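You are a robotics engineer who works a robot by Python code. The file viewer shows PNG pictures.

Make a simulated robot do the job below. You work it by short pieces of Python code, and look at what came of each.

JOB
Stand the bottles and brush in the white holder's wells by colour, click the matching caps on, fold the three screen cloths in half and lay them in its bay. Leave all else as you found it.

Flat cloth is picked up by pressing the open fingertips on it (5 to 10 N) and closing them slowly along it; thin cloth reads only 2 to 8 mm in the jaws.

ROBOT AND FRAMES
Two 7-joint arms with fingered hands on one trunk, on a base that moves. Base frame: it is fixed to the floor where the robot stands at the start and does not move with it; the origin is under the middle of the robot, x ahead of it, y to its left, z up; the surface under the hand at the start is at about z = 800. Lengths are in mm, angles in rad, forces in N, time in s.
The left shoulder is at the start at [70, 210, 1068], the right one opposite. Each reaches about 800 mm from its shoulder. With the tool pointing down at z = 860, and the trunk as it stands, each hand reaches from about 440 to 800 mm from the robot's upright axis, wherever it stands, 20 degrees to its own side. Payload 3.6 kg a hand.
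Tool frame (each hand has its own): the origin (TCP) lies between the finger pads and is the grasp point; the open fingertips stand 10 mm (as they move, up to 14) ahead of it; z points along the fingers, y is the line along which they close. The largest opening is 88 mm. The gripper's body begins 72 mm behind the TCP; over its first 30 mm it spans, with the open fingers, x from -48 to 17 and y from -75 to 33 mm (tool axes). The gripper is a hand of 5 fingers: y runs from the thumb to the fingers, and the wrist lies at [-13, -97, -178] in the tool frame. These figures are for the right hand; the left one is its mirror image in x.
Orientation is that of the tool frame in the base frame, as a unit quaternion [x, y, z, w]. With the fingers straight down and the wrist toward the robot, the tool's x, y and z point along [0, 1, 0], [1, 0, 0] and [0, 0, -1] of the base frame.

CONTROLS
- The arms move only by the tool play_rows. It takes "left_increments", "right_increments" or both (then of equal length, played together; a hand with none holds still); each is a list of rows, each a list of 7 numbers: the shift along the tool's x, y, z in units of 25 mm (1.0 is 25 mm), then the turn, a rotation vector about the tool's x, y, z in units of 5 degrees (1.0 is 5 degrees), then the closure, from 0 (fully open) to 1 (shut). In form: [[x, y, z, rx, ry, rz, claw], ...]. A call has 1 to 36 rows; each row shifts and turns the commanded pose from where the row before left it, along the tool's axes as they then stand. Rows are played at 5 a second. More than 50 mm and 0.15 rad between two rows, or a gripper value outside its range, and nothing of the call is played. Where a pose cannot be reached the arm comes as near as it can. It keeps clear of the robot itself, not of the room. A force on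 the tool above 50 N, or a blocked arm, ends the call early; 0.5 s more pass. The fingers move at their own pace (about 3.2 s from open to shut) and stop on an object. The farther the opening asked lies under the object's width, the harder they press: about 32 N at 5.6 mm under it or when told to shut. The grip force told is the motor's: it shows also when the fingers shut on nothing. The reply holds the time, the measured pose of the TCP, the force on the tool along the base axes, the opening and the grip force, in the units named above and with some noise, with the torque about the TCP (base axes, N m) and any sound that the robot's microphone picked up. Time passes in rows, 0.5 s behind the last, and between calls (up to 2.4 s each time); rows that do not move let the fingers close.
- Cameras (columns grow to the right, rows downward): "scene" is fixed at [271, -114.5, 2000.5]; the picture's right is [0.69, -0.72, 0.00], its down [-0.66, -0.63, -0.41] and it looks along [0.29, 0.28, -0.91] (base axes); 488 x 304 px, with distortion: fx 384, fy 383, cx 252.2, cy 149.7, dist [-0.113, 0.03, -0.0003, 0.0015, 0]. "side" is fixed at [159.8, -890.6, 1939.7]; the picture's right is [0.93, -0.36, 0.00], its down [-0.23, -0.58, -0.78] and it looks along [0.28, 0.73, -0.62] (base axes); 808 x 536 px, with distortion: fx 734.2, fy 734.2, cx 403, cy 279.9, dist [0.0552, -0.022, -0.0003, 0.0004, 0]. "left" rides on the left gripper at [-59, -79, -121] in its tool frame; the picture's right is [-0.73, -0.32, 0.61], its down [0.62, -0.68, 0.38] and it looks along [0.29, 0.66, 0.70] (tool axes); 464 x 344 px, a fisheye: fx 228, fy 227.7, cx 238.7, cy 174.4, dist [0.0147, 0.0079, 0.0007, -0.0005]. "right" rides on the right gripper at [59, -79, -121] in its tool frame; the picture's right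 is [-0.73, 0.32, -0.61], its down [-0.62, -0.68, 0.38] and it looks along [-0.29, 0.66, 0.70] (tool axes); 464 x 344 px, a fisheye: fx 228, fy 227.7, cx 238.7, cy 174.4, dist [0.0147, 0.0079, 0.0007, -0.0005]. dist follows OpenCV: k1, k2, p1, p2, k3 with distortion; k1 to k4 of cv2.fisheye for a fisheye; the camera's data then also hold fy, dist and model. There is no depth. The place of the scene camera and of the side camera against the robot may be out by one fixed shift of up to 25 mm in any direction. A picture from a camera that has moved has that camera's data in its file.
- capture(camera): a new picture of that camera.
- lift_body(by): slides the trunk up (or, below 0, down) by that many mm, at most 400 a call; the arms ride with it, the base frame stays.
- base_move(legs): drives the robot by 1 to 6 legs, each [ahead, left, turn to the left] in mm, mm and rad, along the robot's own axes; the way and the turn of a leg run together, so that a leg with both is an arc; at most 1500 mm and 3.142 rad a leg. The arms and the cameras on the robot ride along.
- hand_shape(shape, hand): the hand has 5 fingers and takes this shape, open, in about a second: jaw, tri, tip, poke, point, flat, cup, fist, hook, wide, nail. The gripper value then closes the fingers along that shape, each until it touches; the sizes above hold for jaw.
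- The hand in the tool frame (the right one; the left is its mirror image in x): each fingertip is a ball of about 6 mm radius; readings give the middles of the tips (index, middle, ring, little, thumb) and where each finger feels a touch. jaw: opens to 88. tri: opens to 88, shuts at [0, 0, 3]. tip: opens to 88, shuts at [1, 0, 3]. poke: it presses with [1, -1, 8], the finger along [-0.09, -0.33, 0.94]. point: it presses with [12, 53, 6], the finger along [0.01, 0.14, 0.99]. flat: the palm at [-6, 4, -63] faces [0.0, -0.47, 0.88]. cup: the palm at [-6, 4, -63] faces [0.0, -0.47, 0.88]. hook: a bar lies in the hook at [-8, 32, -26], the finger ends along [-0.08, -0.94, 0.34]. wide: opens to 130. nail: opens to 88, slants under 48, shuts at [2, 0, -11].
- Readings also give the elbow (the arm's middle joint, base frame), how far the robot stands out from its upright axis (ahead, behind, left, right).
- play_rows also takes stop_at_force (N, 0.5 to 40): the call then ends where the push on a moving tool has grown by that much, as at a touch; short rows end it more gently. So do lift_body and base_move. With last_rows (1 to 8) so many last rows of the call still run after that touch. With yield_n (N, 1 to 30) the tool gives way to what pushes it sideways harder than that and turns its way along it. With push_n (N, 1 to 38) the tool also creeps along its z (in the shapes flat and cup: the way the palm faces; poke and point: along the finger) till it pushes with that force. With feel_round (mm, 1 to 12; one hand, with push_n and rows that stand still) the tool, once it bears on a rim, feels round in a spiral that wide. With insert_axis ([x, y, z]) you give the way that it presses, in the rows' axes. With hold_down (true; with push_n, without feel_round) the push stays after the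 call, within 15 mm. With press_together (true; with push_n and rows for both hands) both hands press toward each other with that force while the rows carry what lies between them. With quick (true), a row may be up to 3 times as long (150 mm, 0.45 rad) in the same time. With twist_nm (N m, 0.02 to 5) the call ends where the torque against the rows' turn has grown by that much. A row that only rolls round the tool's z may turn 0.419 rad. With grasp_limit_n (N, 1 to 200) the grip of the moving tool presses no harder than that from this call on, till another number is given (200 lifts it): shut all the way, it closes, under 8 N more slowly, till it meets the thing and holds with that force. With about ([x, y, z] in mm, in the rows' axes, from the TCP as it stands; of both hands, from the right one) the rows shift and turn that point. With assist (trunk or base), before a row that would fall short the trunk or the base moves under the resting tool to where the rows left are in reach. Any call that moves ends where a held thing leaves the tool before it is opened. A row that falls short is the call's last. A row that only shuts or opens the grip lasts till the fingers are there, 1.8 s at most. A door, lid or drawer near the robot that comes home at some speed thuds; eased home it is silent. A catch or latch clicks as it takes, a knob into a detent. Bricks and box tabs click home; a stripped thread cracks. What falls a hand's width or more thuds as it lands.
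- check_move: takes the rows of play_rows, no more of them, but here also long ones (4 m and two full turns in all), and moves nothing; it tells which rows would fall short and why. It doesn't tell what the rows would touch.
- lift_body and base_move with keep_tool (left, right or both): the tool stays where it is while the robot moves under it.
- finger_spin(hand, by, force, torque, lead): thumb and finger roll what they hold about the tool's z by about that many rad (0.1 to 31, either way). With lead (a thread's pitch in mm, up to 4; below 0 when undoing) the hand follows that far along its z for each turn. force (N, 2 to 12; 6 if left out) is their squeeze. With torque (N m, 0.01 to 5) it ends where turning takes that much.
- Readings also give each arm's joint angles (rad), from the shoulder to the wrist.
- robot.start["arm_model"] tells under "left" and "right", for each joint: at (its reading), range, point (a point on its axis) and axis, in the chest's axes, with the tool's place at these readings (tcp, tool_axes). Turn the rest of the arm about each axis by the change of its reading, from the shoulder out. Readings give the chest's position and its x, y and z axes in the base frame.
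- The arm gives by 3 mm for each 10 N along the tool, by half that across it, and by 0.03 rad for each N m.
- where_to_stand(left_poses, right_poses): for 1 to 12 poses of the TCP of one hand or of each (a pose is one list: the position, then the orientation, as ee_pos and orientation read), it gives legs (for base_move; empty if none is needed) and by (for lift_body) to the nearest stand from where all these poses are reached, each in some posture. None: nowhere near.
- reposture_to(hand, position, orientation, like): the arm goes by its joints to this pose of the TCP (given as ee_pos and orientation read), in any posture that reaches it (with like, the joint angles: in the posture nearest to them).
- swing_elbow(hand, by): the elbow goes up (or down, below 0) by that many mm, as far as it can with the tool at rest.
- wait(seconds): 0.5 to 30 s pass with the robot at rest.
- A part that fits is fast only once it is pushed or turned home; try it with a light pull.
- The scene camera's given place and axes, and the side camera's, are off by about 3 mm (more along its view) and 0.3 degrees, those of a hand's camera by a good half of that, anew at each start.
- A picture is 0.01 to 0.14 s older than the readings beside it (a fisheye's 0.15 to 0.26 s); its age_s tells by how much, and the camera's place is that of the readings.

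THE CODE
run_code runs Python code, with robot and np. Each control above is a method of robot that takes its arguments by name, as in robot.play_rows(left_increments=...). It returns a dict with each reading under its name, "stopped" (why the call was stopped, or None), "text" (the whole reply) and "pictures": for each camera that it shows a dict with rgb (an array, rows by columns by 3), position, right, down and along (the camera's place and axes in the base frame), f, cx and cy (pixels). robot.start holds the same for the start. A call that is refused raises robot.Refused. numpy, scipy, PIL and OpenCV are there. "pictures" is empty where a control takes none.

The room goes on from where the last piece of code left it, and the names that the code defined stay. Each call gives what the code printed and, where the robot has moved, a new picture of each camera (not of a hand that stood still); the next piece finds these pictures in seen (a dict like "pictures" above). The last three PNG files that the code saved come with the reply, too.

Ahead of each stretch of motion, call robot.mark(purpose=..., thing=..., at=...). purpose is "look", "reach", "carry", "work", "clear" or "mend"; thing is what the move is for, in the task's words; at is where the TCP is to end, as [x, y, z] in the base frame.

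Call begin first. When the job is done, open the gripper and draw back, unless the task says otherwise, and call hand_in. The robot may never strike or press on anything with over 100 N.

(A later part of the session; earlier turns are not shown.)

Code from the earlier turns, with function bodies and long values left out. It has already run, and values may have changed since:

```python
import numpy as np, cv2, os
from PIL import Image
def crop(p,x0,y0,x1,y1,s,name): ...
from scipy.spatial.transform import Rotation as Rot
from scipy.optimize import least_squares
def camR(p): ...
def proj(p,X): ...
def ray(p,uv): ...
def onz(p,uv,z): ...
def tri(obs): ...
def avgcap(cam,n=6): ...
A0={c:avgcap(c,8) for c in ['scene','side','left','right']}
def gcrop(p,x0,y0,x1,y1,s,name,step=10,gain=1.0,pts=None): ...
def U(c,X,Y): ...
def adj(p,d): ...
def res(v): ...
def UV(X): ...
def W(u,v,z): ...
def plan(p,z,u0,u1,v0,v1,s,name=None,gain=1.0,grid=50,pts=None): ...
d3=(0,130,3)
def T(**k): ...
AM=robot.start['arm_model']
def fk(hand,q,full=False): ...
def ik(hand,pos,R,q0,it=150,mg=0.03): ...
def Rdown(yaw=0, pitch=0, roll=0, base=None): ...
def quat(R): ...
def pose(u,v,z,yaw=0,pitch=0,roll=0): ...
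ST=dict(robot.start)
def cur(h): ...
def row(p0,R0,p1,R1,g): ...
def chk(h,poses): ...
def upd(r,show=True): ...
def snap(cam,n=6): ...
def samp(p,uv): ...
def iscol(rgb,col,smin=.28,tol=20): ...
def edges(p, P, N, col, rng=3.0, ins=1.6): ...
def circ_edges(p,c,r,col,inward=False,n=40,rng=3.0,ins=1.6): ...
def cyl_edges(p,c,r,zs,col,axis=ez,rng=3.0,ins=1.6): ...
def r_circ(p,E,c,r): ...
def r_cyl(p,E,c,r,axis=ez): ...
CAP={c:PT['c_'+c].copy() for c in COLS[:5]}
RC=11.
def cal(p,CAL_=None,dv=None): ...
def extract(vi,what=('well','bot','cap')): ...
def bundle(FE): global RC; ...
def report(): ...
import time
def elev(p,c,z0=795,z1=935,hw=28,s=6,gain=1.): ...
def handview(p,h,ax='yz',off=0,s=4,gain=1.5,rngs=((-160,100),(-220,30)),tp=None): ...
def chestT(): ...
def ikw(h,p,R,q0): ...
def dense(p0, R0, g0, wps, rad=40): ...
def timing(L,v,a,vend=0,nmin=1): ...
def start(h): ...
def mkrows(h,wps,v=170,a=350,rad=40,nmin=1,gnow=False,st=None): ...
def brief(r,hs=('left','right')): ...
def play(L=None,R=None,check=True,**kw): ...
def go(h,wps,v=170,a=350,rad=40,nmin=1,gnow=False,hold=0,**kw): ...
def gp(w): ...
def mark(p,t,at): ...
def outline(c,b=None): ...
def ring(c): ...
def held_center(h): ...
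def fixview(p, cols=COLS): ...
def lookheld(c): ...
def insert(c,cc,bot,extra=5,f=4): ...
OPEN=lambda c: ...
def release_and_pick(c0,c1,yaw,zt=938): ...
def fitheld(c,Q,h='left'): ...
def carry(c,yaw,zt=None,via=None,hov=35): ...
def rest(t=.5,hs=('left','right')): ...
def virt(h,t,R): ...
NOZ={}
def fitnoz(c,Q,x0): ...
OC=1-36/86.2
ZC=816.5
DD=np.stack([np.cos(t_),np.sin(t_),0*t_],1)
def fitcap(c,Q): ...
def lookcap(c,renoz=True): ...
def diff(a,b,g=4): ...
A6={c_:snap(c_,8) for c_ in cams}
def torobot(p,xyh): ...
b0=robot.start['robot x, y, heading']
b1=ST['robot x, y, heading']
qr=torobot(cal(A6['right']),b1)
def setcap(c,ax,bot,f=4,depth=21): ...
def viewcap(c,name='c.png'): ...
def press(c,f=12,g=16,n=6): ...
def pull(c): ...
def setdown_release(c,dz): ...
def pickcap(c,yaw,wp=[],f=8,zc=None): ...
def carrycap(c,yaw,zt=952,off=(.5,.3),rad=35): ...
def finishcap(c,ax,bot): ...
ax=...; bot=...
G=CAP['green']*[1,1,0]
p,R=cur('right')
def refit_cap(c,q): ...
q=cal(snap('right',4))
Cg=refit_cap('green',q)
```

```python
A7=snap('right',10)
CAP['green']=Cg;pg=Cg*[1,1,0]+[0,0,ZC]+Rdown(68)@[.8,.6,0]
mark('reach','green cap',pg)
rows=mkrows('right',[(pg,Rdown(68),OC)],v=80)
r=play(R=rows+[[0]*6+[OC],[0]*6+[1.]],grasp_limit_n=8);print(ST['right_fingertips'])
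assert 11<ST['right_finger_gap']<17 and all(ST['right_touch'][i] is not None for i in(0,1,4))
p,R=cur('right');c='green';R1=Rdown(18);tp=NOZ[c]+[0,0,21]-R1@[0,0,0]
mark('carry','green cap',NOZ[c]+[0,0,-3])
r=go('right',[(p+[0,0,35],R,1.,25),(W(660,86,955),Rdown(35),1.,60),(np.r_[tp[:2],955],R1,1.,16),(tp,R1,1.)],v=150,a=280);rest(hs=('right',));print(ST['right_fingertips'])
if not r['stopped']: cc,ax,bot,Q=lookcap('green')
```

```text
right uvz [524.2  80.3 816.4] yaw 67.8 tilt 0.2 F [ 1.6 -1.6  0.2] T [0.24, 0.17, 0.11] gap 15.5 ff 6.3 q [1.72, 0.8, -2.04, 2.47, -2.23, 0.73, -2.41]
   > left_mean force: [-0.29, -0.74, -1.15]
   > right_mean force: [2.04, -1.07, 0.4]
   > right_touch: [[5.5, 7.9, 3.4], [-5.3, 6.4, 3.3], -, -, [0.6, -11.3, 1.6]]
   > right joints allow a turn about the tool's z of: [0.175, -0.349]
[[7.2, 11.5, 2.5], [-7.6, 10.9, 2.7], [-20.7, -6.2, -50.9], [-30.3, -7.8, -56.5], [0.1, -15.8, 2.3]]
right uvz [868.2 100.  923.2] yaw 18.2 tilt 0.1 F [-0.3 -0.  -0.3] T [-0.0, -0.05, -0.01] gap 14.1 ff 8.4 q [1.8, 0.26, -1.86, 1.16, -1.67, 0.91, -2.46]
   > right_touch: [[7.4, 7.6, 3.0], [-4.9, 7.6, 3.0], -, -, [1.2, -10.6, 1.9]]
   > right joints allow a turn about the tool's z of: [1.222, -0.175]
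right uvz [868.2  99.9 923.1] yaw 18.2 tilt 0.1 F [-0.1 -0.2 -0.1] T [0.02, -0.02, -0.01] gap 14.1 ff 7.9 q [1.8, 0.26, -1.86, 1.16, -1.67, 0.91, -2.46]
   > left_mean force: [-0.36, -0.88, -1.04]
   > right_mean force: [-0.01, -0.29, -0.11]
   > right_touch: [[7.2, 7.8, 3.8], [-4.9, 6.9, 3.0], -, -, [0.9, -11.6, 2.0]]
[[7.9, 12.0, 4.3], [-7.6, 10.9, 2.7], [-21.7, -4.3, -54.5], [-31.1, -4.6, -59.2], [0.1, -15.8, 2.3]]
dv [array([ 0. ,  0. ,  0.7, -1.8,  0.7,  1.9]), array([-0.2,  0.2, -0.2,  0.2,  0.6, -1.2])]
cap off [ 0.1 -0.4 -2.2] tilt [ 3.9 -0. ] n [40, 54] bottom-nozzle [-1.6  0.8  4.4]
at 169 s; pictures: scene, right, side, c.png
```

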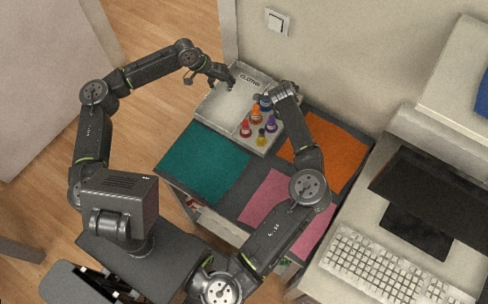

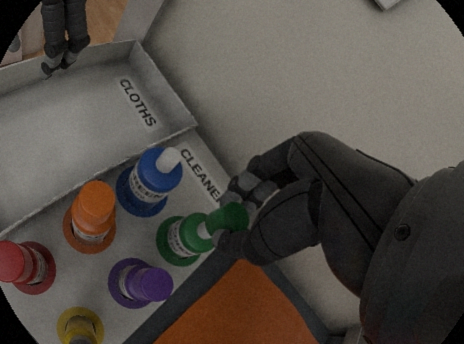

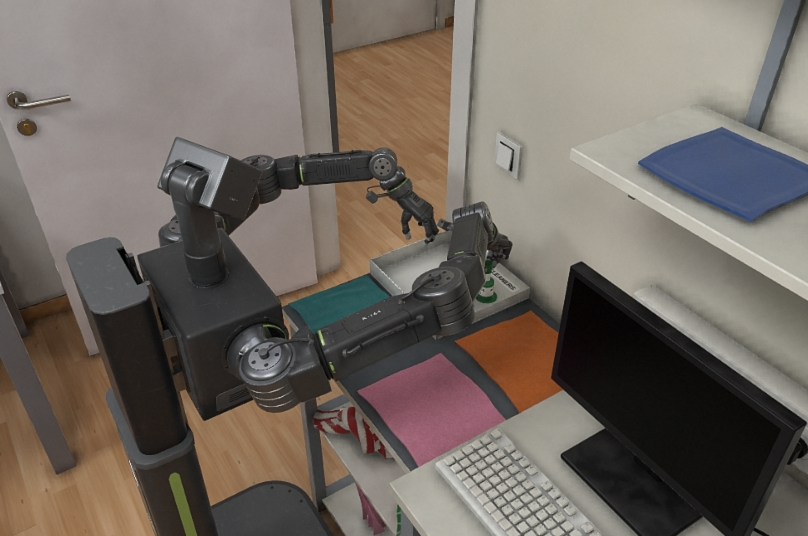

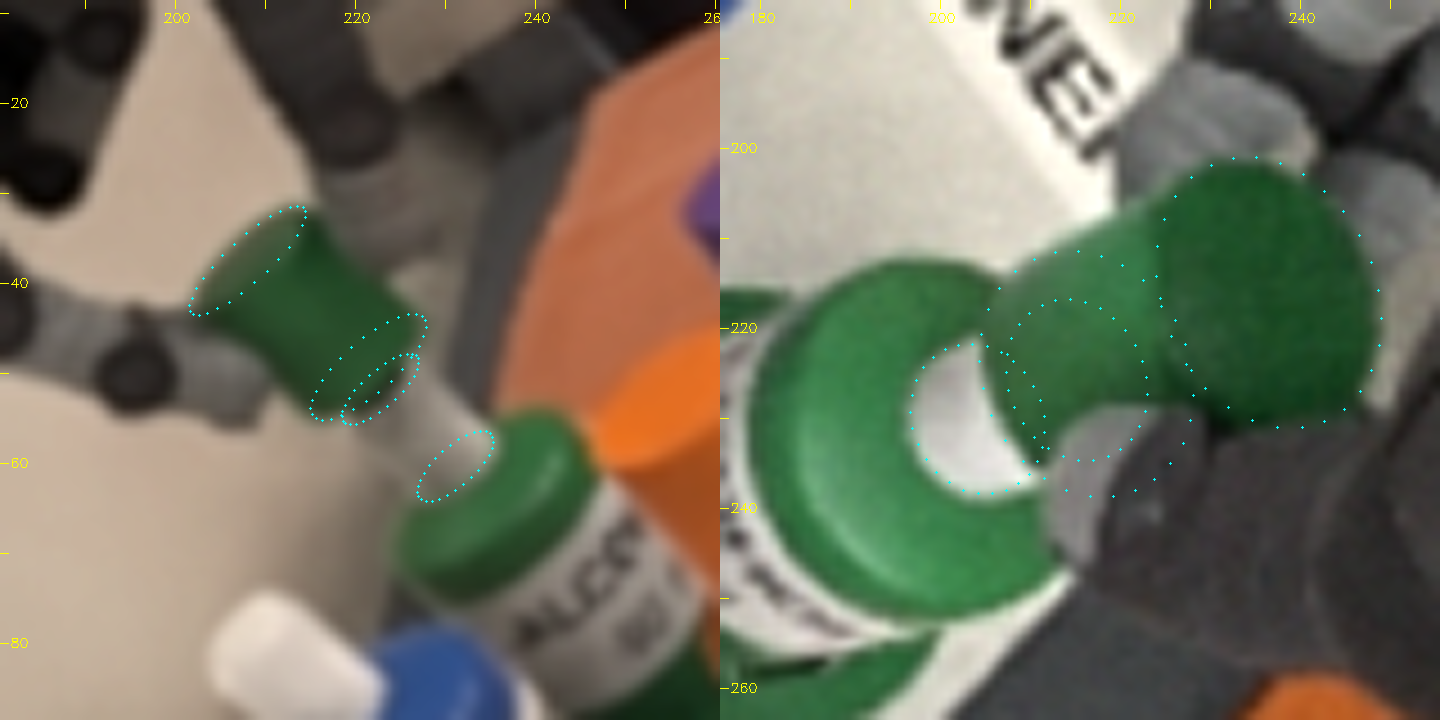

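```python
ok=finishcap('green',ax,bot)
```

```text
right uvz [869.4  99.7 900.6] yaw 18.2 tilt 2.8 F [-0.5  0.6  3.9] T [-0.08, -0.03, -0.08] gap 15.3 ff 7.8 q [1.79, 0.27, -1.93, 1.21, -1.76, 0.83, -2.36]
   > right_touch: [[4.9, 7.6, 2.6], [-4.3, 7.3, 2.4], -, -, [-0.6, -10.5, 2.2]]
   > right joints allow a turn about the tool's z of: [1.222, -0.349]
cap bottom vs nozzle top -18.2 [[6.9, 12.4, 3.0], [-8.4, 10.1, 2.7], [-21.7, -4.3, -54.5], [-31.1, -4.6, -59.2], [0.1, -15.8, 2.3]]
right uvz [869.8  99.2 898. ] yaw 18.2 tilt 3.2 F [-0.8 -1.1 11.7] T [-0.03, -0.05, -0.03] gap 13.6 ff 15.2 q [1.78, 0.27, -1.93, 1.21, -1.76, 0.82, -2.36]
   > left_mean force: [-0.16, -1.15, -1.2]
   > right_mean force: [-0.7, -0.41, 9.29]
   > right_touch: [[6.8, 8.0, 3.4], [-4.9, 6.3, 4.1], -, -, [0.1, -11.6, 1.9]]
   > right joints allow a turn about the tool's z of: [1.222, -0.349]
   > heard: snap
depth -20.8 [[7.3, 10.4, 2.7], [-7.4, 10.0, 3.5], [-21.7, -4.3, -54.5], [-31.1, -4.6, -59.2], [-0.7, -15.6, 1.3]]
right uvz [870.5  99.2 903.1] yaw 18.2 tilt 3.0 F [-0.4  0.8 -1.2] T [-0.09, -0.05, -0.08] gap 13.2 ff 9.6 q [1.79, 0.27, -1.92, 1.22, -1.75, 0.83, -2.36]
   > right_touch: [[6.3, 7.9, 2.0], [-5.1, 6.6, 3.2], -, -, [2.1, -12.6, 3.2]]
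   > right joints allow a turn about the tool's z of: [1.222, -0.349]
right uvz [870.1  98.8 903.2] yaw 18.2 tilt 3.0 F [-0.2  0.2 -1. ] T [-0.01, -0.01, -0.04] gap 13.6 ff 9.4 q [1.8, 0.27, -1.92, 1.22, -1.75, 0.83, -2.36]
   > left_mean force: [-0.4, -0.86, -1.04]
   > right_mean force: [-0.03, 0.59, -1.22]
   > right_touch: [[7.5, 8.1, 3.2], [-4.6, 6.0, 2.7], -, -, [0.5, -11.8, 3.2]]
rise 5.2 [[7.1, 12.2, 3.5], [-8.4, 10.0, 3.2], [-21.7, -4.3, -54.5], [-31.1, -4.6, -59.2], [0.3, -15.8, 1.8]]
at 176 s; pictures: scene, right, side, c.png
```

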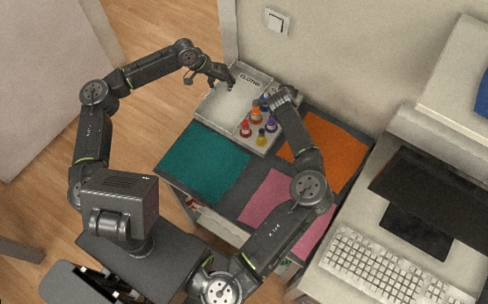

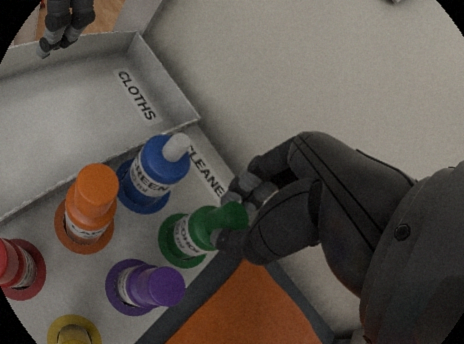

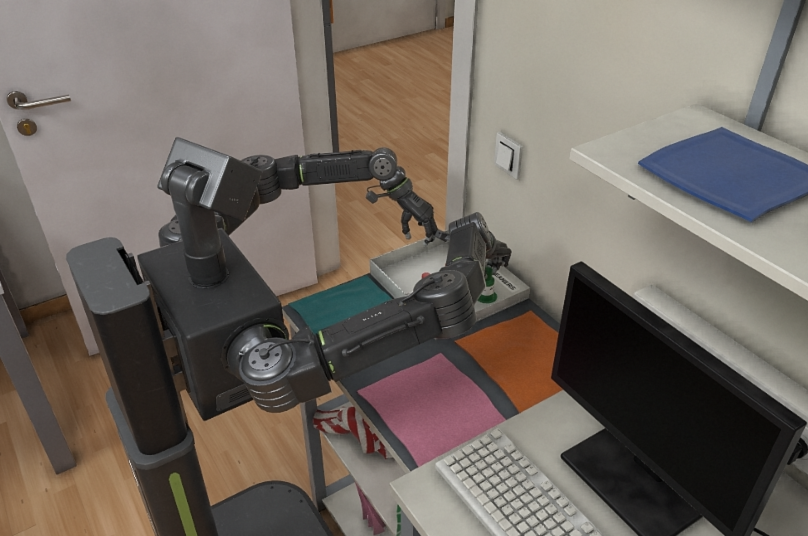

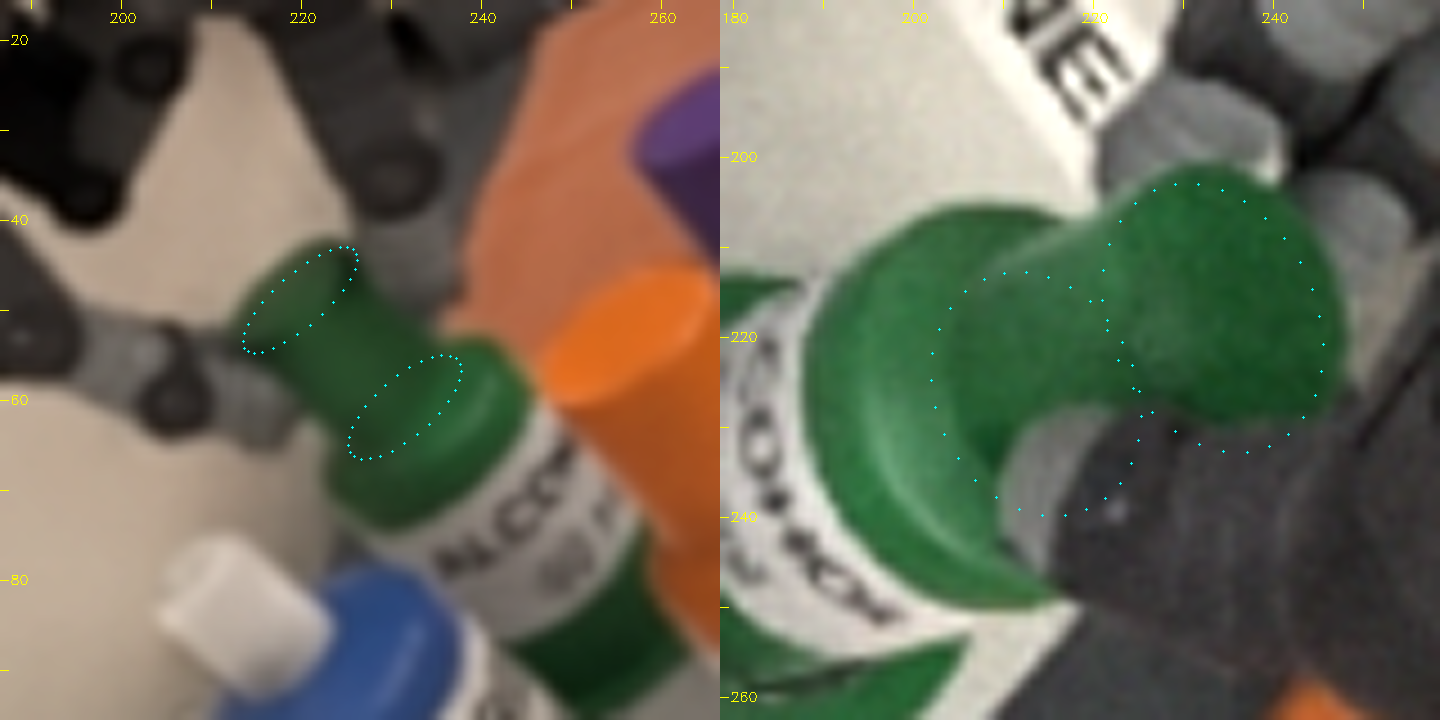

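```python
setdown_release('green',3.0)
q7=torobot(cal(A7),ST['robot x, y, heading'])
m=iscol(A7['rgb'],'blue',smin=.4).astype(np.uint8);n,l,st_,ce=cv2.connectedComponentsWithStats(m);print([(ce[i].round(1).tolist(),int(st_[i,4])) for i in range(1,n) if st_[i,4]>=4])
def rplan(q,z,x0,x1,y0,y1,s,gain=2.2):
    xs=np.arange(x1,x0,-1/s);ys=np.arange(y1,y0,-1/s);Xg,Yg=np.meshgrid(xs,ys,indexing='ij')
    uv=proj(q,np.stack([Xg,Yg,0*Xg+z],-1).reshape(-1,3)).reshape(*Xg.shape,2).astype(np.float32)
    im=np.clip(cv2.remap(q['rgb'],uv[...,0],uv[...,1],cv2.INTER_CUBIC)*float(gain),0,255).astype(np.uint8)
    st=20 if s>2 else 100
    for x in range(int(np.ceil(x0/st))*st,int(x1),st): y=int((x1-x)*s);cv2.line(im,(0,y),(10,y),(255,255,0),1);cv2.putText(im,str(x),(12,y+4),0,.45,(255,255,0),1)
    for y in range(int(np.ceil(y0/st))*st,int(y1),st): x=int((y1-y)*s);cv2.line(im,(x,0),(x,10),(255,255,0),1);cv2.putText(im,str(y),(x-12,24),0,.45,(255,255,0),1)
    return im
Image.fromarray(np.hstack([rplan(qr,255,100,200,-200,-100,7),rplan(q7,255,100,200,-200,-100,7,3)])).save('a.png')
gcrop(A7,0,120,180,344,6,'b.png',gain=2.6)
bx,by,bh=ST['robot x, y, heading']
def RB2W(x,y,z): return np.array([bx,by,0])+Rot.from_euler('z',bh).apply([x,y,z])
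for yaw in(-116,-26,64,154):
    print(yaw,robot.where_to_stand(right_poses=[RB2W(151,-150,258).tolist()+quat(Rdown(yaw,base=bh))])['text'].replace('\n',' '))
    print('   ',chk('right',[(RB2W(151,-150,258),Rdown(yaw,base=bh))]).split('\n')[0])
```

```text
right uvz [869.8  99.5 900.6] yaw 18.2 tilt 3.0 F [ 0.6  0.7 -0.3] T [-0.05, 0.06, -0.02] gap 37.1 ff 0.1 q [1.79, 0.27, -1.92, 1.22, -1.76, 0.83, -2.36]
   > right joints allow a turn about the tool's z of: [1.222, -0.349]
[([46.9, 282.1], 55)]
-116 legs: [[-75.0, 75.0, 0.0]] by: -200.0
    right hand would fall short: row 1 (row 1: the arm would meet the robot's body; short by 108.0 mm and 0.297 rad; no clear posture reaches the last pose from here; it does with the base 0.0 mm ahead and 100.0 to the left and the trunk moved by -150.0; with assist the robot looks for a place from which the rows are in reach)
-26 legs: [[-75.0, 75.0, 0.0]] by: -200.0
    right hand would fall short: row 1 (row 1: joint 3, 5 at its end (1 is at the shoulder); short by 384.0 mm and 0.349 rad; no clear posture reaches the last pose from here; it does with the base -71.0 mm ahead and 71.0 to the left and the trunk moved by -150.0; with assist the robot looks for a place from which the rows are in reach)
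64 legs: [[-75.0, 75.0, 0.0]] by: -200.0
    right hand would fall short: row 1 (row 1: joint 5, 7 at its end (1 is at the shoulder); short by 86.0 mm and 0.087 rad; no clear posture reaches the last pose from here; it does with the base -71.0 mm ahead and 71.0 to the left and the trunk moved by -150.0; with assist the robot looks for a place from which the rows are in reach)
154 legs: [[-75.0, 75.0, 0.0]] by: -300.0
    right hand would fall short: row 1 (row 1: joint 3, 5 at its end (1 is at the shoulder); short by 257.0 mm and 0.75 rad; no clear posture reaches the last pose from here; it does with the base -71.0 mm ahead and 71.0 to the left and the trunk moved by -150.0; with assist the robot looks for a place from which the rows are in reach)
at 178 s; pictures: scene, right, side, a.png, b.png
```

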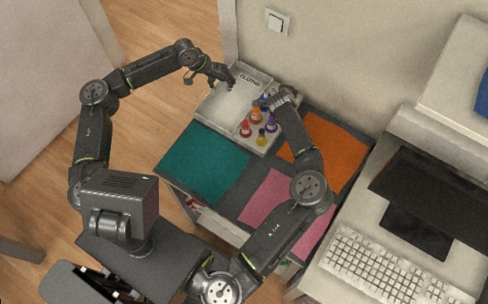

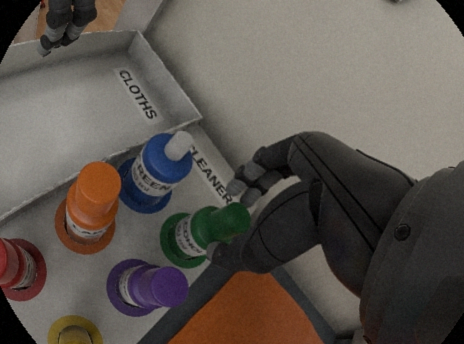

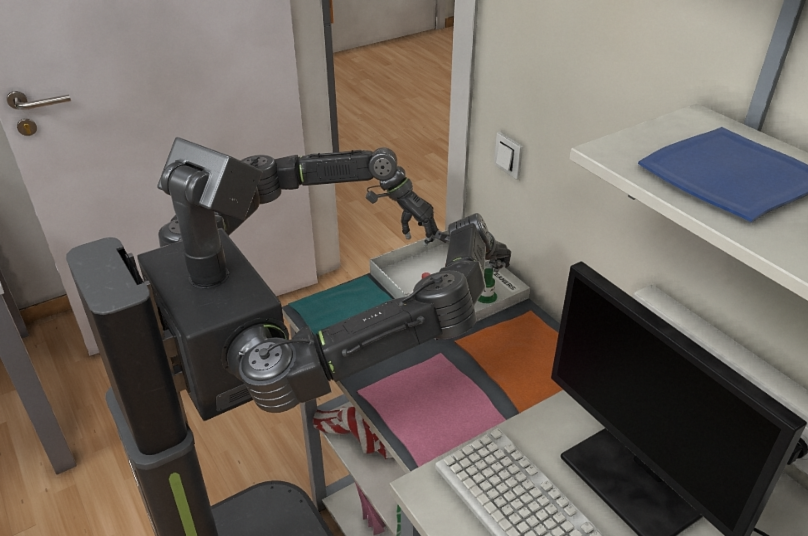

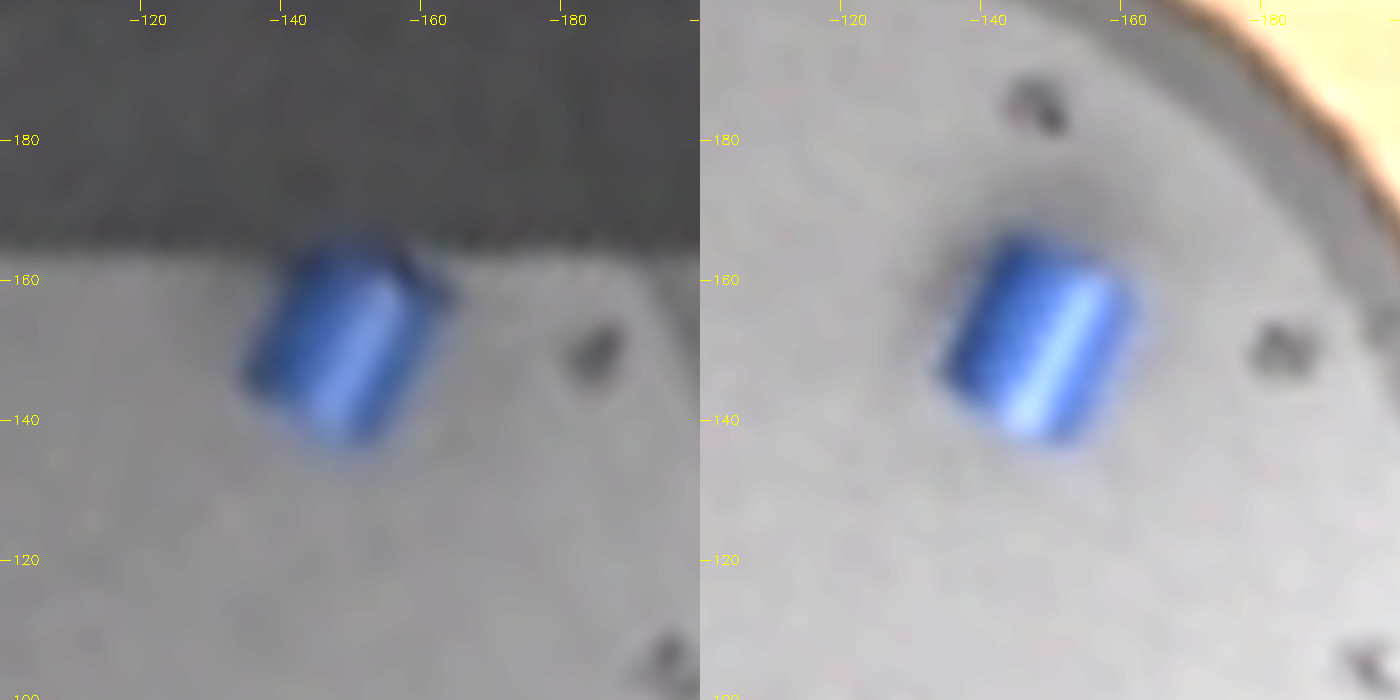

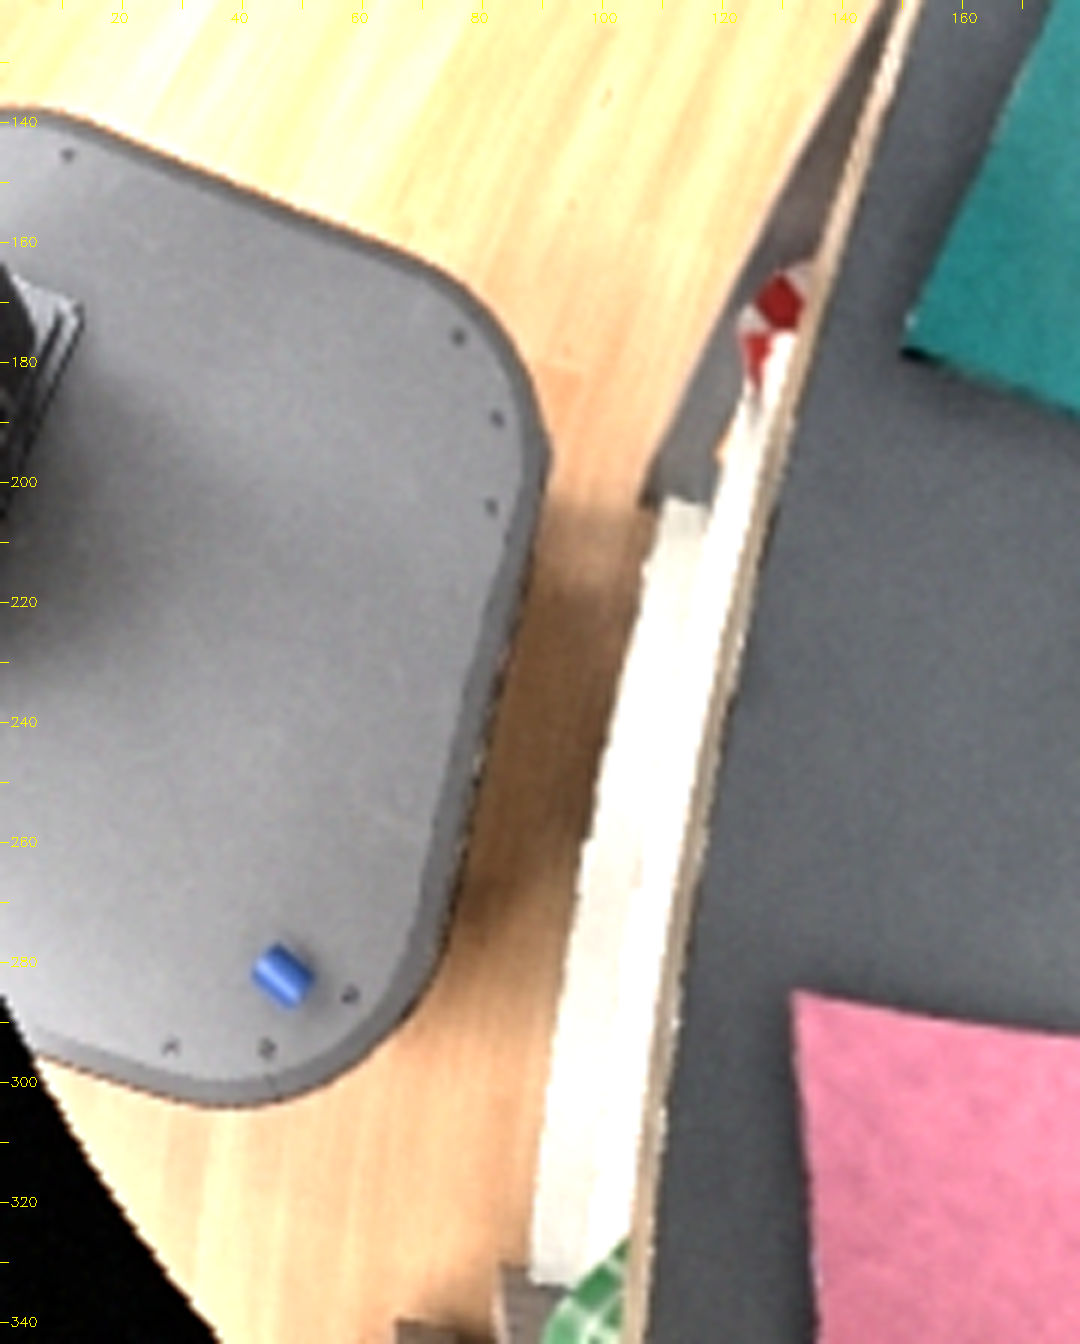

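```python
import re
def verdict(h,P,R):
    t=chk(h,[(P,R)]).split('\n')[0]
    if 'every row' in t: return 'ok'
    if 'another posture of the arm reaches' in t: return 'posture'
    m=re.search(r'last pose is in reach with the trunk moved by (-?[\d.]+)',t)
    if m: return 'T'+m.group(1)
    if 'lean' in t: return 'lean:'+t[t.find('lean')-30:t.find('lean')+60]
    return '--'
t0=time.time()
for yaw in(64,-26):
    print(yaw,[(z,verdict('right',RB2W(151,-149,z),Rdown(yaw,base=bh))) for z in(262,268,275,285,300,330,370)])
print(time.time()-t0)
```

```text
64 [(262, 'T-100.0'), (268, 'T-100.0'), (275, 'T-100.0'), (285, 'T-100.0'), (300, 'posture'), (330, 'posture'), (370, 'posture')]
-26 [(262, 'T-100.0'), (268, 'T-100.0'), (275, 'T-100.0'), (285, 'T-100.0'), (300, 'posture'), (330, 'posture'), (370, 'posture')]
4.186074495315552
at 178 s; pictures: scene, side
```

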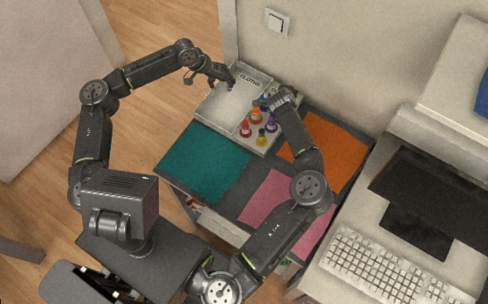

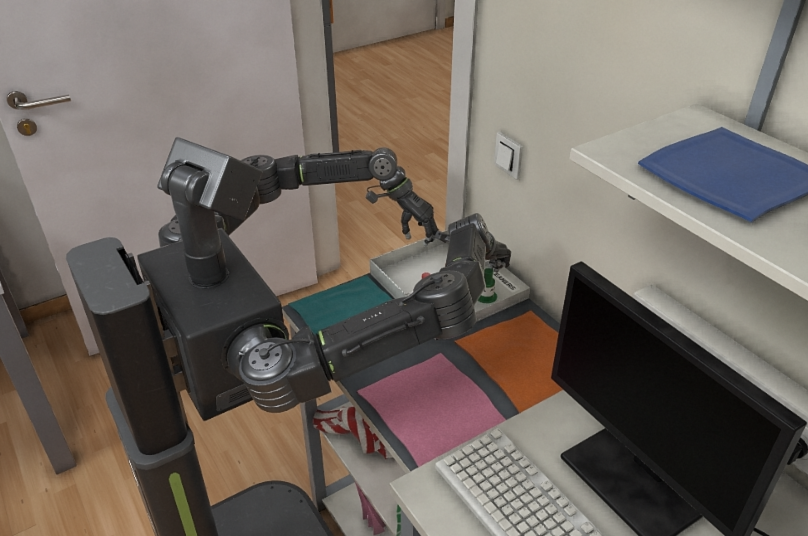

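```python
for yaw,roll in((64,0),(64,-45),(64,-55),(64,45),(-116,-45)):
    print(yaw,roll,[(z,verdict('right',RB2W(151,-149,z),Rdown(yaw,0,roll,base=bh))) for z in(255,257,259,260,261,263,266,270,280)])
rng=np.random.default_rng(0)
def iks(h,p,R,n=40):
    rg=np.array(AM[h]['range']);out=[]
    for i in range(n):
        q,e=ik(h,p,R,rng.uniform(rg[:,0],rg[:,1]),80)
        if e<1: out.append(q)
    return out
for D in(130,200):
  for roll in(0,-55):
    S_=iks('right',np.array([151,-149,260-(1068-D)]),Rdown(64,0,roll,base=0))
    print('D',D,'roll',roll)
    for q in sorted(S_,key=lambda q:fk('right',q,True)[2][3][0])[:8]: print('  ',q.round(2).tolist(),fk('right',q,True)[2][3].round())
pl,Rl=cur('left')
for D in(100,130,160,200):
    q,e,el=ikw('left',pl+[0,0,D],Rl,ST['left_joint angles']);print(D,q.round(2).tolist(),round(e,1),el-[0,0,D])
```

```text
64 0 [(255, '--'), (257, '--'), (259, '--'), (260, '--'), (261, '--'), (263, 'T-100.0'), (266, 'T-100.0'), (270, 'T-100.0'), (280, 'T-100.0')]
64 -45 [(255, '--'), (257, '--'), (259, '--'), (260, '--'), (261, '--'), (263, '--'), (266, 'T-150.0'), (270, 'T-150.0'), (280, 'T-100.0')]
64 -55 [(255, '--'), (257, '--'), (259, '--'), (260, '--'), (261, '--'), (263, '--'), (266, 'T-150.0'), (270, 'T-150.0'), (280, 'T-150.0')]
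64 45 [(255, '--'), (257, '--'), (259, '--'), (260, '--'), (261, '--'), (263, '--'), (266, 'T-200.0'), (270, 'T-200.0'), (280, 'T-150.0')]
-116 -45 [(255, '--'), (257, '--'), (259, '--'), (260, '--'), (261, '--'), (263, '--'), (266, 'T-350.0'), (270, 'T-200.0'), (280, 'T-200.0')]
D 130 roll 0
   [-0.55, 0.03, 0.06, 1.35, 1.0, -0.78, -1.88] [ -68. -223. -276.]
   [-0.55, 0.07, 0.0, 1.35, -2.11, 0.74, 1.29] [ -68. -234. -276.]
   [-0.55, 0.1, -0.04, 1.35, 1.05, -0.72, -1.82] [ -68. -242. -275.]
   [-0.55, 0.14, -0.08, 1.35, -2.07, 0.68, 1.35] [ -66. -251. -275.]
   [-0.53, 0.25, -0.23, 1.35, 1.15, -0.58, -1.71] [ -59. -281. -272.]
   [-0.52, -0.14, 0.29, 1.35, -2.27, 0.93, 1.12] [ -59. -176. -278.]
   [-0.49, 0.38, -0.43, 1.35, -1.92, 0.44, 1.55] [ -43. -315. -268.]
   [-0.47, 0.42, -0.49, 1.35, -1.9, 0.4, 1.58] [ -37. -323. -267.]
D 130 roll -55
   [-0.54, -0.05, -0.03, 0.81, 2.83, -0.82, 1.99] [ -65. -194. -278.]
   [-0.54, -0.05, -0.03, 0.81, 2.83, -0.82, 1.99] [ -65. -194. -278.]
   [-0.54, -0.05, -0.03, 0.81, 2.83, -0.82, 1.99] [ -65. -194. -278.]
   [-0.54, -0.05, -0.03, 0.81, 2.83, -0.82, 1.99] [ -65. -194. -278.]
   [-0.54, -0.05, -0.03, 0.81, 2.83, -0.82, 1.99] [ -65. -194. -278.]
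   [-0.54, -0.05, -0.04, 0.81, -0.31, 0.82, -1.15] [ -65. -194. -278.]
   [-0.54, 0.0, -0.17, 0.81, -0.12, 0.81, -1.23] [ -64. -207. -279.]
   [-0.51, -0.23, 0.41, 0.81, 2.26, -0.93, 2.2] [ -55. -152. -276.]
D 200 roll 0
   [-0.72, 0.15, -0.04, 1.72, -2.24, 0.81, 1.59] [-109. -257. -248.]
   [-0.64, -0.3, 0.39, 1.72, 0.72, -1.16, -1.94] [ -87. -133. -254.]
   [-0.67, 0.42, -0.3, 1.72, 0.92, -0.59, -1.28] [ -86. -327. -241.]
   [-0.63, -0.32, 0.41, 1.72, -2.43, 1.18, 1.18] [ -84. -126. -254.]
   [2.6, 2.49, 2.54, 1.72, 0.81, -0.38, -0.9] [ -42. -383. -231.]
   [2.7, 2.41, 2.37, 1.72, 0.65, -0.3, -0.64] [ -17. -402. -227.]
   [-0.42, 0.75, -0.8, 1.72, 0.61, -0.29, -0.58] [ -12. -405. -226.]
   [-0.32, 0.81, -0.96, 1.72, 0.37, -0.24, -0.24] [  12. -417. -222.]
D 200 roll -55
   [-0.83, -0.08, -0.01, 1.35, 2.64, -0.59, 2.18] [-137. -186. -229.]
   [-0.81, 0.07, -0.22, 1.35, -0.06, 0.54, -1.26] [-134. -228. -233.]
   [-0.82, -0.19, 0.14, 1.35, 2.36, -0.66, 2.34] [-132. -156. -228.]
   [-0.78, -0.33, 0.33, 1.35, -1.06, 0.78, -0.67] [-120. -121. -227.]
   [-0.77, -0.37, 0.39, 1.35, 2.01, -0.82, 2.51] [-114. -110. -228.]
   [-0.77, -0.37, 0.39, 1.35, -1.13, 0.82, -0.64] [-114. -110. -228.]
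   [-0.77, -0.37, 0.39, 1.35, -1.13, 0.82, -0.64] [-114. -110. -228.]
   [-0.73, 0.28, -0.51, 1.35, -2.58, -0.6, 1.48] [-112. -282. -240.]
100 [1.66, 0.72, -1.37, 1.24, 1.85, -1.27, -0.49] 0.0 [517.7 512.5 995.7]
130 [1.72, 0.7, -1.36, 1.2, 1.86, -1.33, -0.48] 0.0 [520.2 506.1 980. ]
160 [1.77, 0.66, -1.35, 1.13, 1.88, -1.38, -0.49] 0.0 [522.7 497.9 964.9]
200 [1.95, 0.62, -1.54, 1.03, 2.05, -1.38, -0.54] 0.0 [518.  485.7 965.1]
at 178 s; pictures: scene, side
```

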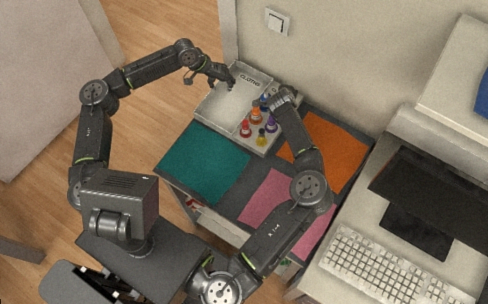

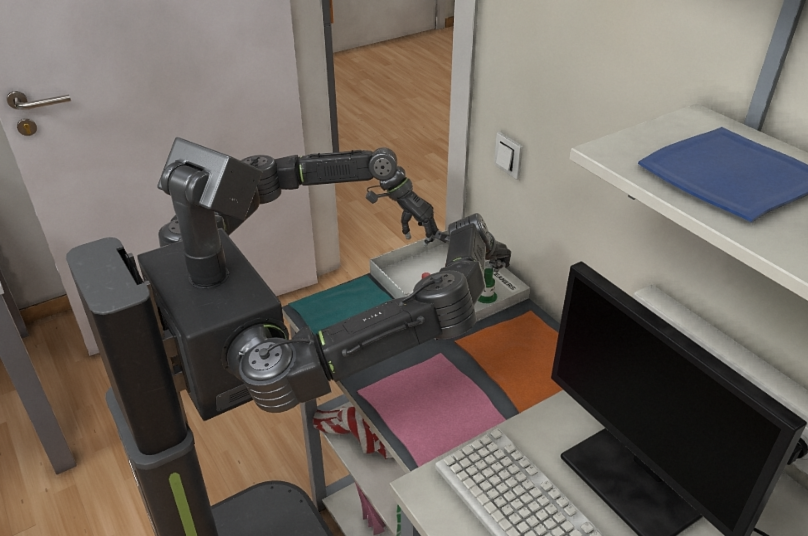

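```python
qd0=torobot(cal(A0['side']),b0)
def ony(q,uv,y):
    r=ray(q,uv);return q['position']+r*((y-q['position'][1])/r[:,1])[:,None]
print(ony(qd0,[U(d3,170,950),U(d3,540,850)],-141))
q6_=torobot(cal(A6['side']),b1);print(ony(q6_,[[202,420],[186,338],[280,302]],-141))
HP=np.array([[0,-25,2,9],[7,25,2,9],[-7,25,2,9],[0,-30,-35,14],[0,35,-30,18],[-32,10,-42,22],[-12,5,-78,36],[-12,-40,-105,36],[59,-79,-121,20],[30,-78,-135,12]],float)
def body(h,q,D=0):
    p,R,P,Ax=fk(h,q,True);S_=[]
    for t in np.linspace(.25,1,6):S_.append(np.r_[P[1]+(P[3]-P[1])*t,56])
    for t in np.linspace(0,1,7)[1:]:S_.append(np.r_[P[3]+(P[5]-P[3])*t,56 if t<.3 else 46])
    S_.append(np.r_[P[6],42])
    for a in HP:S_.append(np.r_[p+R@(a[:3]*([-1,1,1] if h=='left' else 1)),a[3]])
    S_=np.array(S_);S_[:,2]+=1067.5-D;S_[:,0]+=3;return S_
def boxd(X,lo,hi):
    d=np.maximum(np.array(lo)-X,X-np.array(hi));return np.linalg.norm(np.maximum(d,0),axis=1)+np.minimum(d.max(1),0)
ROOM=[([455,-232,0],[980,362,806]),([378,-1500,0],[990,-236,864]),([440,-800,0],[630,-250,888]),([712,-900,860],[760,-266,1225]),([700,60,0],[980,360,920]),([983,-1500,0],[1100,440,2500]),([-400,-1000,0],[378,-235,900])]
SELF=[([-125,-141,860],[125,141,1140]),([-275,-75,0],[-125,75,1300])]
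def clear(h,q,D=0):
    S_=body(h,q,D);x,y,hd=ST['robot x, y, heading']
    Wp=UV(Rot.from_euler('z',hd).apply(S_[:,:3])+[x,y,0])
    a=min((boxd(Wp,lo,hi)-S_[:,3]).min() for lo,hi in ROOM)
    Sx=S_[2:]
    b=min((boxd(Sx[:,:3]+[0,0,D*(k==0)],lo,hi)-Sx[:,3]).min() for k,(lo,hi) in enumerate(SELF))
    return a,b
for D,z in((0,420),(110,262)):
    S_=iks('right',np.array([151-3,-149,z-(1067.5-D)]),Rdown(-26,base=0),60);print(D,z)
    for q in sorted(S_,key=lambda q:-min(clear('right',q,D)))[:8]: print('  ',q.round(2).tolist(),fk('right',q,True)[2][3].round(),np.round(clear('right',q,D)))
```

```text
[[ -23.3 -141.  1161.7]
 [ 133.7 -141.  1158.7]]
[[ -42.3 -141.   965.3]
 [ -34.6 -141.  1153. ]
 [ 125.4 -141.  1152.5]]
0 420
   [-0.63, 0.22, -0.58, 1.49, -1.11, -0.82, 1.8] [ -90. -262. -260.] [39. 42.]
   [-0.65, 0.18, -0.53, 1.49, -1.13, -0.78, 1.78] [ -95. -253. -258.] [48. 37.]
   [-0.62, 0.23, -0.6, 1.49, 2.04, 0.84, -1.33] [ -87. -265. -261.] [36. 44.]
   [-0.69, 0.11, -0.43, 1.49, -1.19, -0.7, 1.72] [-106. -232. -254.] [59. 26.]
   [-0.7, 0.08, -0.4, 1.49, 1.94, 0.67, -1.44] [-109. -225. -252.] [59. 22.]
   [-0.72, 0.03, -0.34, 1.49, -1.24, -0.62, 1.68] [-113. -212. -250.] [59. 15.]
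   [-0.54, 0.32, -0.75, 1.49, -1.02, -0.94, 1.89] [ -67. -289. -266.] [12. 57.]
   [-0.73, -0.01, -0.29, 1.49, 1.88, 0.58, -1.49] [-116. -200. -247.] [59.  5.]
110 262
   [-0.44, 0.23, -0.76, 1.2, -1.13, -0.85, 2.06] [ -43. -263. -283.] [38. 43.]
   [-0.44, 0.24, -0.77, 1.2, -1.12, -0.85, 2.06] [ -42. -264. -283.] [37. 43.]
   [-0.44, 0.24, -0.77, 1.2, 2.02, 0.85, -1.08] [ -42. -264. -283.] [37. 43.]
   [-0.49, 0.18, -0.65, 1.2, 1.94, 0.78, -1.12] [ -54. -250. -280.] [51. 36.]
   [-0.42, 0.26, -0.81, 1.2, 2.05, 0.88, -1.07] [ -37. -268. -284.] [33. 46.]
   [-0.51, 0.15, -0.59, 1.2, 1.9, 0.75, -1.14] [ -60. -242. -279.] [59. 32.]
   [-0.51, 0.15, -0.58, 1.2, 1.89, 0.74, -1.15] [ -61. -241. -279.] [59. 31.]
   [-0.41, 0.27, -0.84, 1.2, -1.08, -0.89, 2.09] [ -34. -271. -285.] [30. 47.]
at 178 s; pictures: none, as the robot has not moved
```

```python
p,R=cur('right');mark('clear','green cap',np.r_[p[:2],975]-W(40,15,0))
go('right',[(np.r_[p[:2],950],R,OC,20),(np.r_[p[:2],975]-W(40,15,0),Rdown(15),gp(46))],v=140)
SELF=[([-40,-141,960],[130,141,1160]),([-275,-80,0],[-40,80,1300])]
SELF[1]=([-275,-75,0],[-110,75,1300])
from scipy.optimize import minimize
# fast batched forward kinematics
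def fkb(h,Qs):
    m=AM[h];n=len(Qs);R=np.tile(np.eye(3),(n,1,1));t=np.zeros((n,3));P=[]
    for i in range(7):
        p=np.array(m['point'][i]);a=np.array(m['axis'][i]);a=a/np.linalg.norm(a)
        P.append(R@p+t);Ri=Rot.from_rotvec(np.outer(Qs[:,i]-m['at'][i],a)).as_matrix()
        t=t+np.einsum('nij,nj->ni',R,p-Ri@p);R=R@Ri
    return R@np.array(m['tcp'])+t,R@np.array(m['tool_axes']).T,np.stack(P,1)
def clearb(h,Qs,D=0):
    p,R,P=fkb(h,Qs);L=[];rad=[]
    for t in np.linspace(.25,1,5):L.append(P[:,1]+(P[:,3]-P[:,1])*t);rad.append(56)
    for t in np.linspace(0,1,7)[1:]:L.append(P[:,3]+(P[:,5]-P[:,3])*t);rad.append(56 if t<.3 else 46)
    L.append(P[:,6]);rad.append(42)
    for a in HP:L.append(p+R@(a[:3]*([-1,1,1] if h=='left' else 1)));rad.append(a[3])
    X=np.stack(L,1)+[3,0,1067.5-D];rad=np.array(rad);n,k=X.shape[:2];x,y,hd=ST['robot x, y, heading']
    Wp=UV(Rot.from_euler('z',hd).apply(X.reshape(-1,3))+[x,y,0])
    a=np.min([boxd(Wp,lo,hi).reshape(n,k)-rad for lo,hi in ROOM],0)
    b=np.min([boxd(X.reshape(-1,3)+[0,0,D*(j==0)],lo,hi).reshape(n,k)-rad for j,(lo,hi) in enumerate(SELF)],0)[:,2:]
    return a.min(1),b.min(1),p,R
def planj(h,qa,qb,nv=2,D=0,seeds=12,mr=35,ms=25):
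    rg=np.array(AM[h]['range']);ts=np.linspace(0,1,16)[:,None];best=[]
    def ev(x,info=False):
        V=np.vstack([qa,x.reshape(nv,7),qb]);Qs=np.vstack([a+(b-a)*ts for a,b in zip(V[:-1],V[1:])])
        a,b,p,R=clearb(h,Qs,D);p=p.reshape(nv+1,-1,3);dev=[];sink=[]
        for pp in p:
            d=pp[-1]-pp[0];s=np.clip((pp-pp[0])@d/(d@d+1),0,1);dev.append(np.linalg.norm(pp-pp[0]-s[:,None]*d,axis=1).max());sink.append(min(pp[0,2],pp[-1,2])-pp[:,2].min())
        plen=np.linalg.norm(np.diff(p,axis=1),axis=2).sum()
        cost=(np.diff(V,axis=0)**2).sum()*.3+plen/300+(np.maximum(0,mr-a)**2).sum()/100+(np.maximum(0,ms-b)**2).sum()/100+(np.maximum(0,np.array(dev)-150)**2).sum()/200+(np.maximum(0,np.array(sink)-25)**2).sum()/50
        return (cost,a.min(),b.min(),max(dev),max(sink),plen,V) if info else cost
    for sd in range(seeds):
        x0=np.array([qa+(qb-qa)*(i+1)/(nv+1) for i in range(nv)])+rng.normal(0,.6,(nv,7));x0[:,3]=rng.uniform(1.8,2.45,nv);x0=np.clip(x0,rg[:,0]+.1,rg[:,1]-.1)
        s=minimize(ev,x0.ravel(),method='L-BFGS-B',bounds=[(a+.07,b-.07) for a,b in rg]*nv,options=dict(maxiter=60))
        best.append(ev(s.x,True))
    return sorted(best,key=lambda b:b[0])
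qa=np.array(ST['right_joint angles']);t0=time.time();PL=[]
for q0_ in([-0.65,0.18,-0.53,1.49,-1.13,-0.78,1.78],[-0.65,0.18,-0.53,1.49,2.01,0.78,-1.36]):
    qb,e=ik('right',np.array([148,-149,420-1067.5]),Rdown(-26,base=0),np.array(q0_))
    b=planj('right',qa,qb,seeds=8)[0];PL.append(b);print(np.round(b[:6],1));print(b[6].round(2).tolist());print((fkb('right',b[6])[0]+[3,0,1067.5]).round().tolist(),(fkb('right',b[6])[2][:,3]+[3,0,1067.5]).round().tolist())
print(time.time()-t0)
```

```text
right uvz [829.8  84.1 974.8] yaw 15.0 tilt 0.1 F [-0.1  0.3 -1.1] T [-0.01, -0.06, -0.03] gap 44.9 ff 0.1 q [1.95, 0.37, -1.87, 1.39, -1.67, 1.01, -2.3]
   > right joints allow a turn about the tool's z of: [1.222, -0.349]
[  59.8  -13.3   23.6  114.3    0.  1627.8]
[[1.95, 0.37, -1.87, 1.39, -1.67, 1.01, -2.3], [2.78, 0.45, -1.62, 2.26, -1.79, 0.4, -1.59], [-1.08, 0.2, -0.92, 2.44, -2.03, -0.97, 0.01], [-0.65, 0.18, -0.53, 1.49, -1.13, -0.78, 1.78]]
[[631.0, -38.0, 980.0], [222.0, 147.0, 1210.0], [196.0, -121.0, 815.0], [151.0, -149.0, 420.0]] [[348.0, -297.0, 1169.0], [173.0, -320.0, 1337.0], [-190.0, -250.0, 908.0], [-93.0, -252.0, 809.0]]
[  61.9  -20.9   24.1  104.     0.  1537.6]
[[1.95, 0.37, -1.87, 1.39, -1.67, 1.01, -2.3], [2.9, 0.41, -1.88, 2.07, -0.38, 0.55, -2.78], [-0.75, 0.24, -1.21, 2.25, 1.34, -0.14, -2.13], [-0.65, 0.18, -0.53, 1.49, 2.01, 0.78, -1.37]]
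[[631.0, -38.0, 980.0], [243.0, 108.0, 1180.0], [76.0, 192.0, 859.0], [151.0, -149.0, 420.0]] [[348.0, -297.0, 1169.0], [149.0, -310.0, 1349.0], [-129.0, -257.0, 837.0], [-93.0, -252.0, 809.0]]
50.61045718193054
at 180 s; pictures: scene, right, side
```

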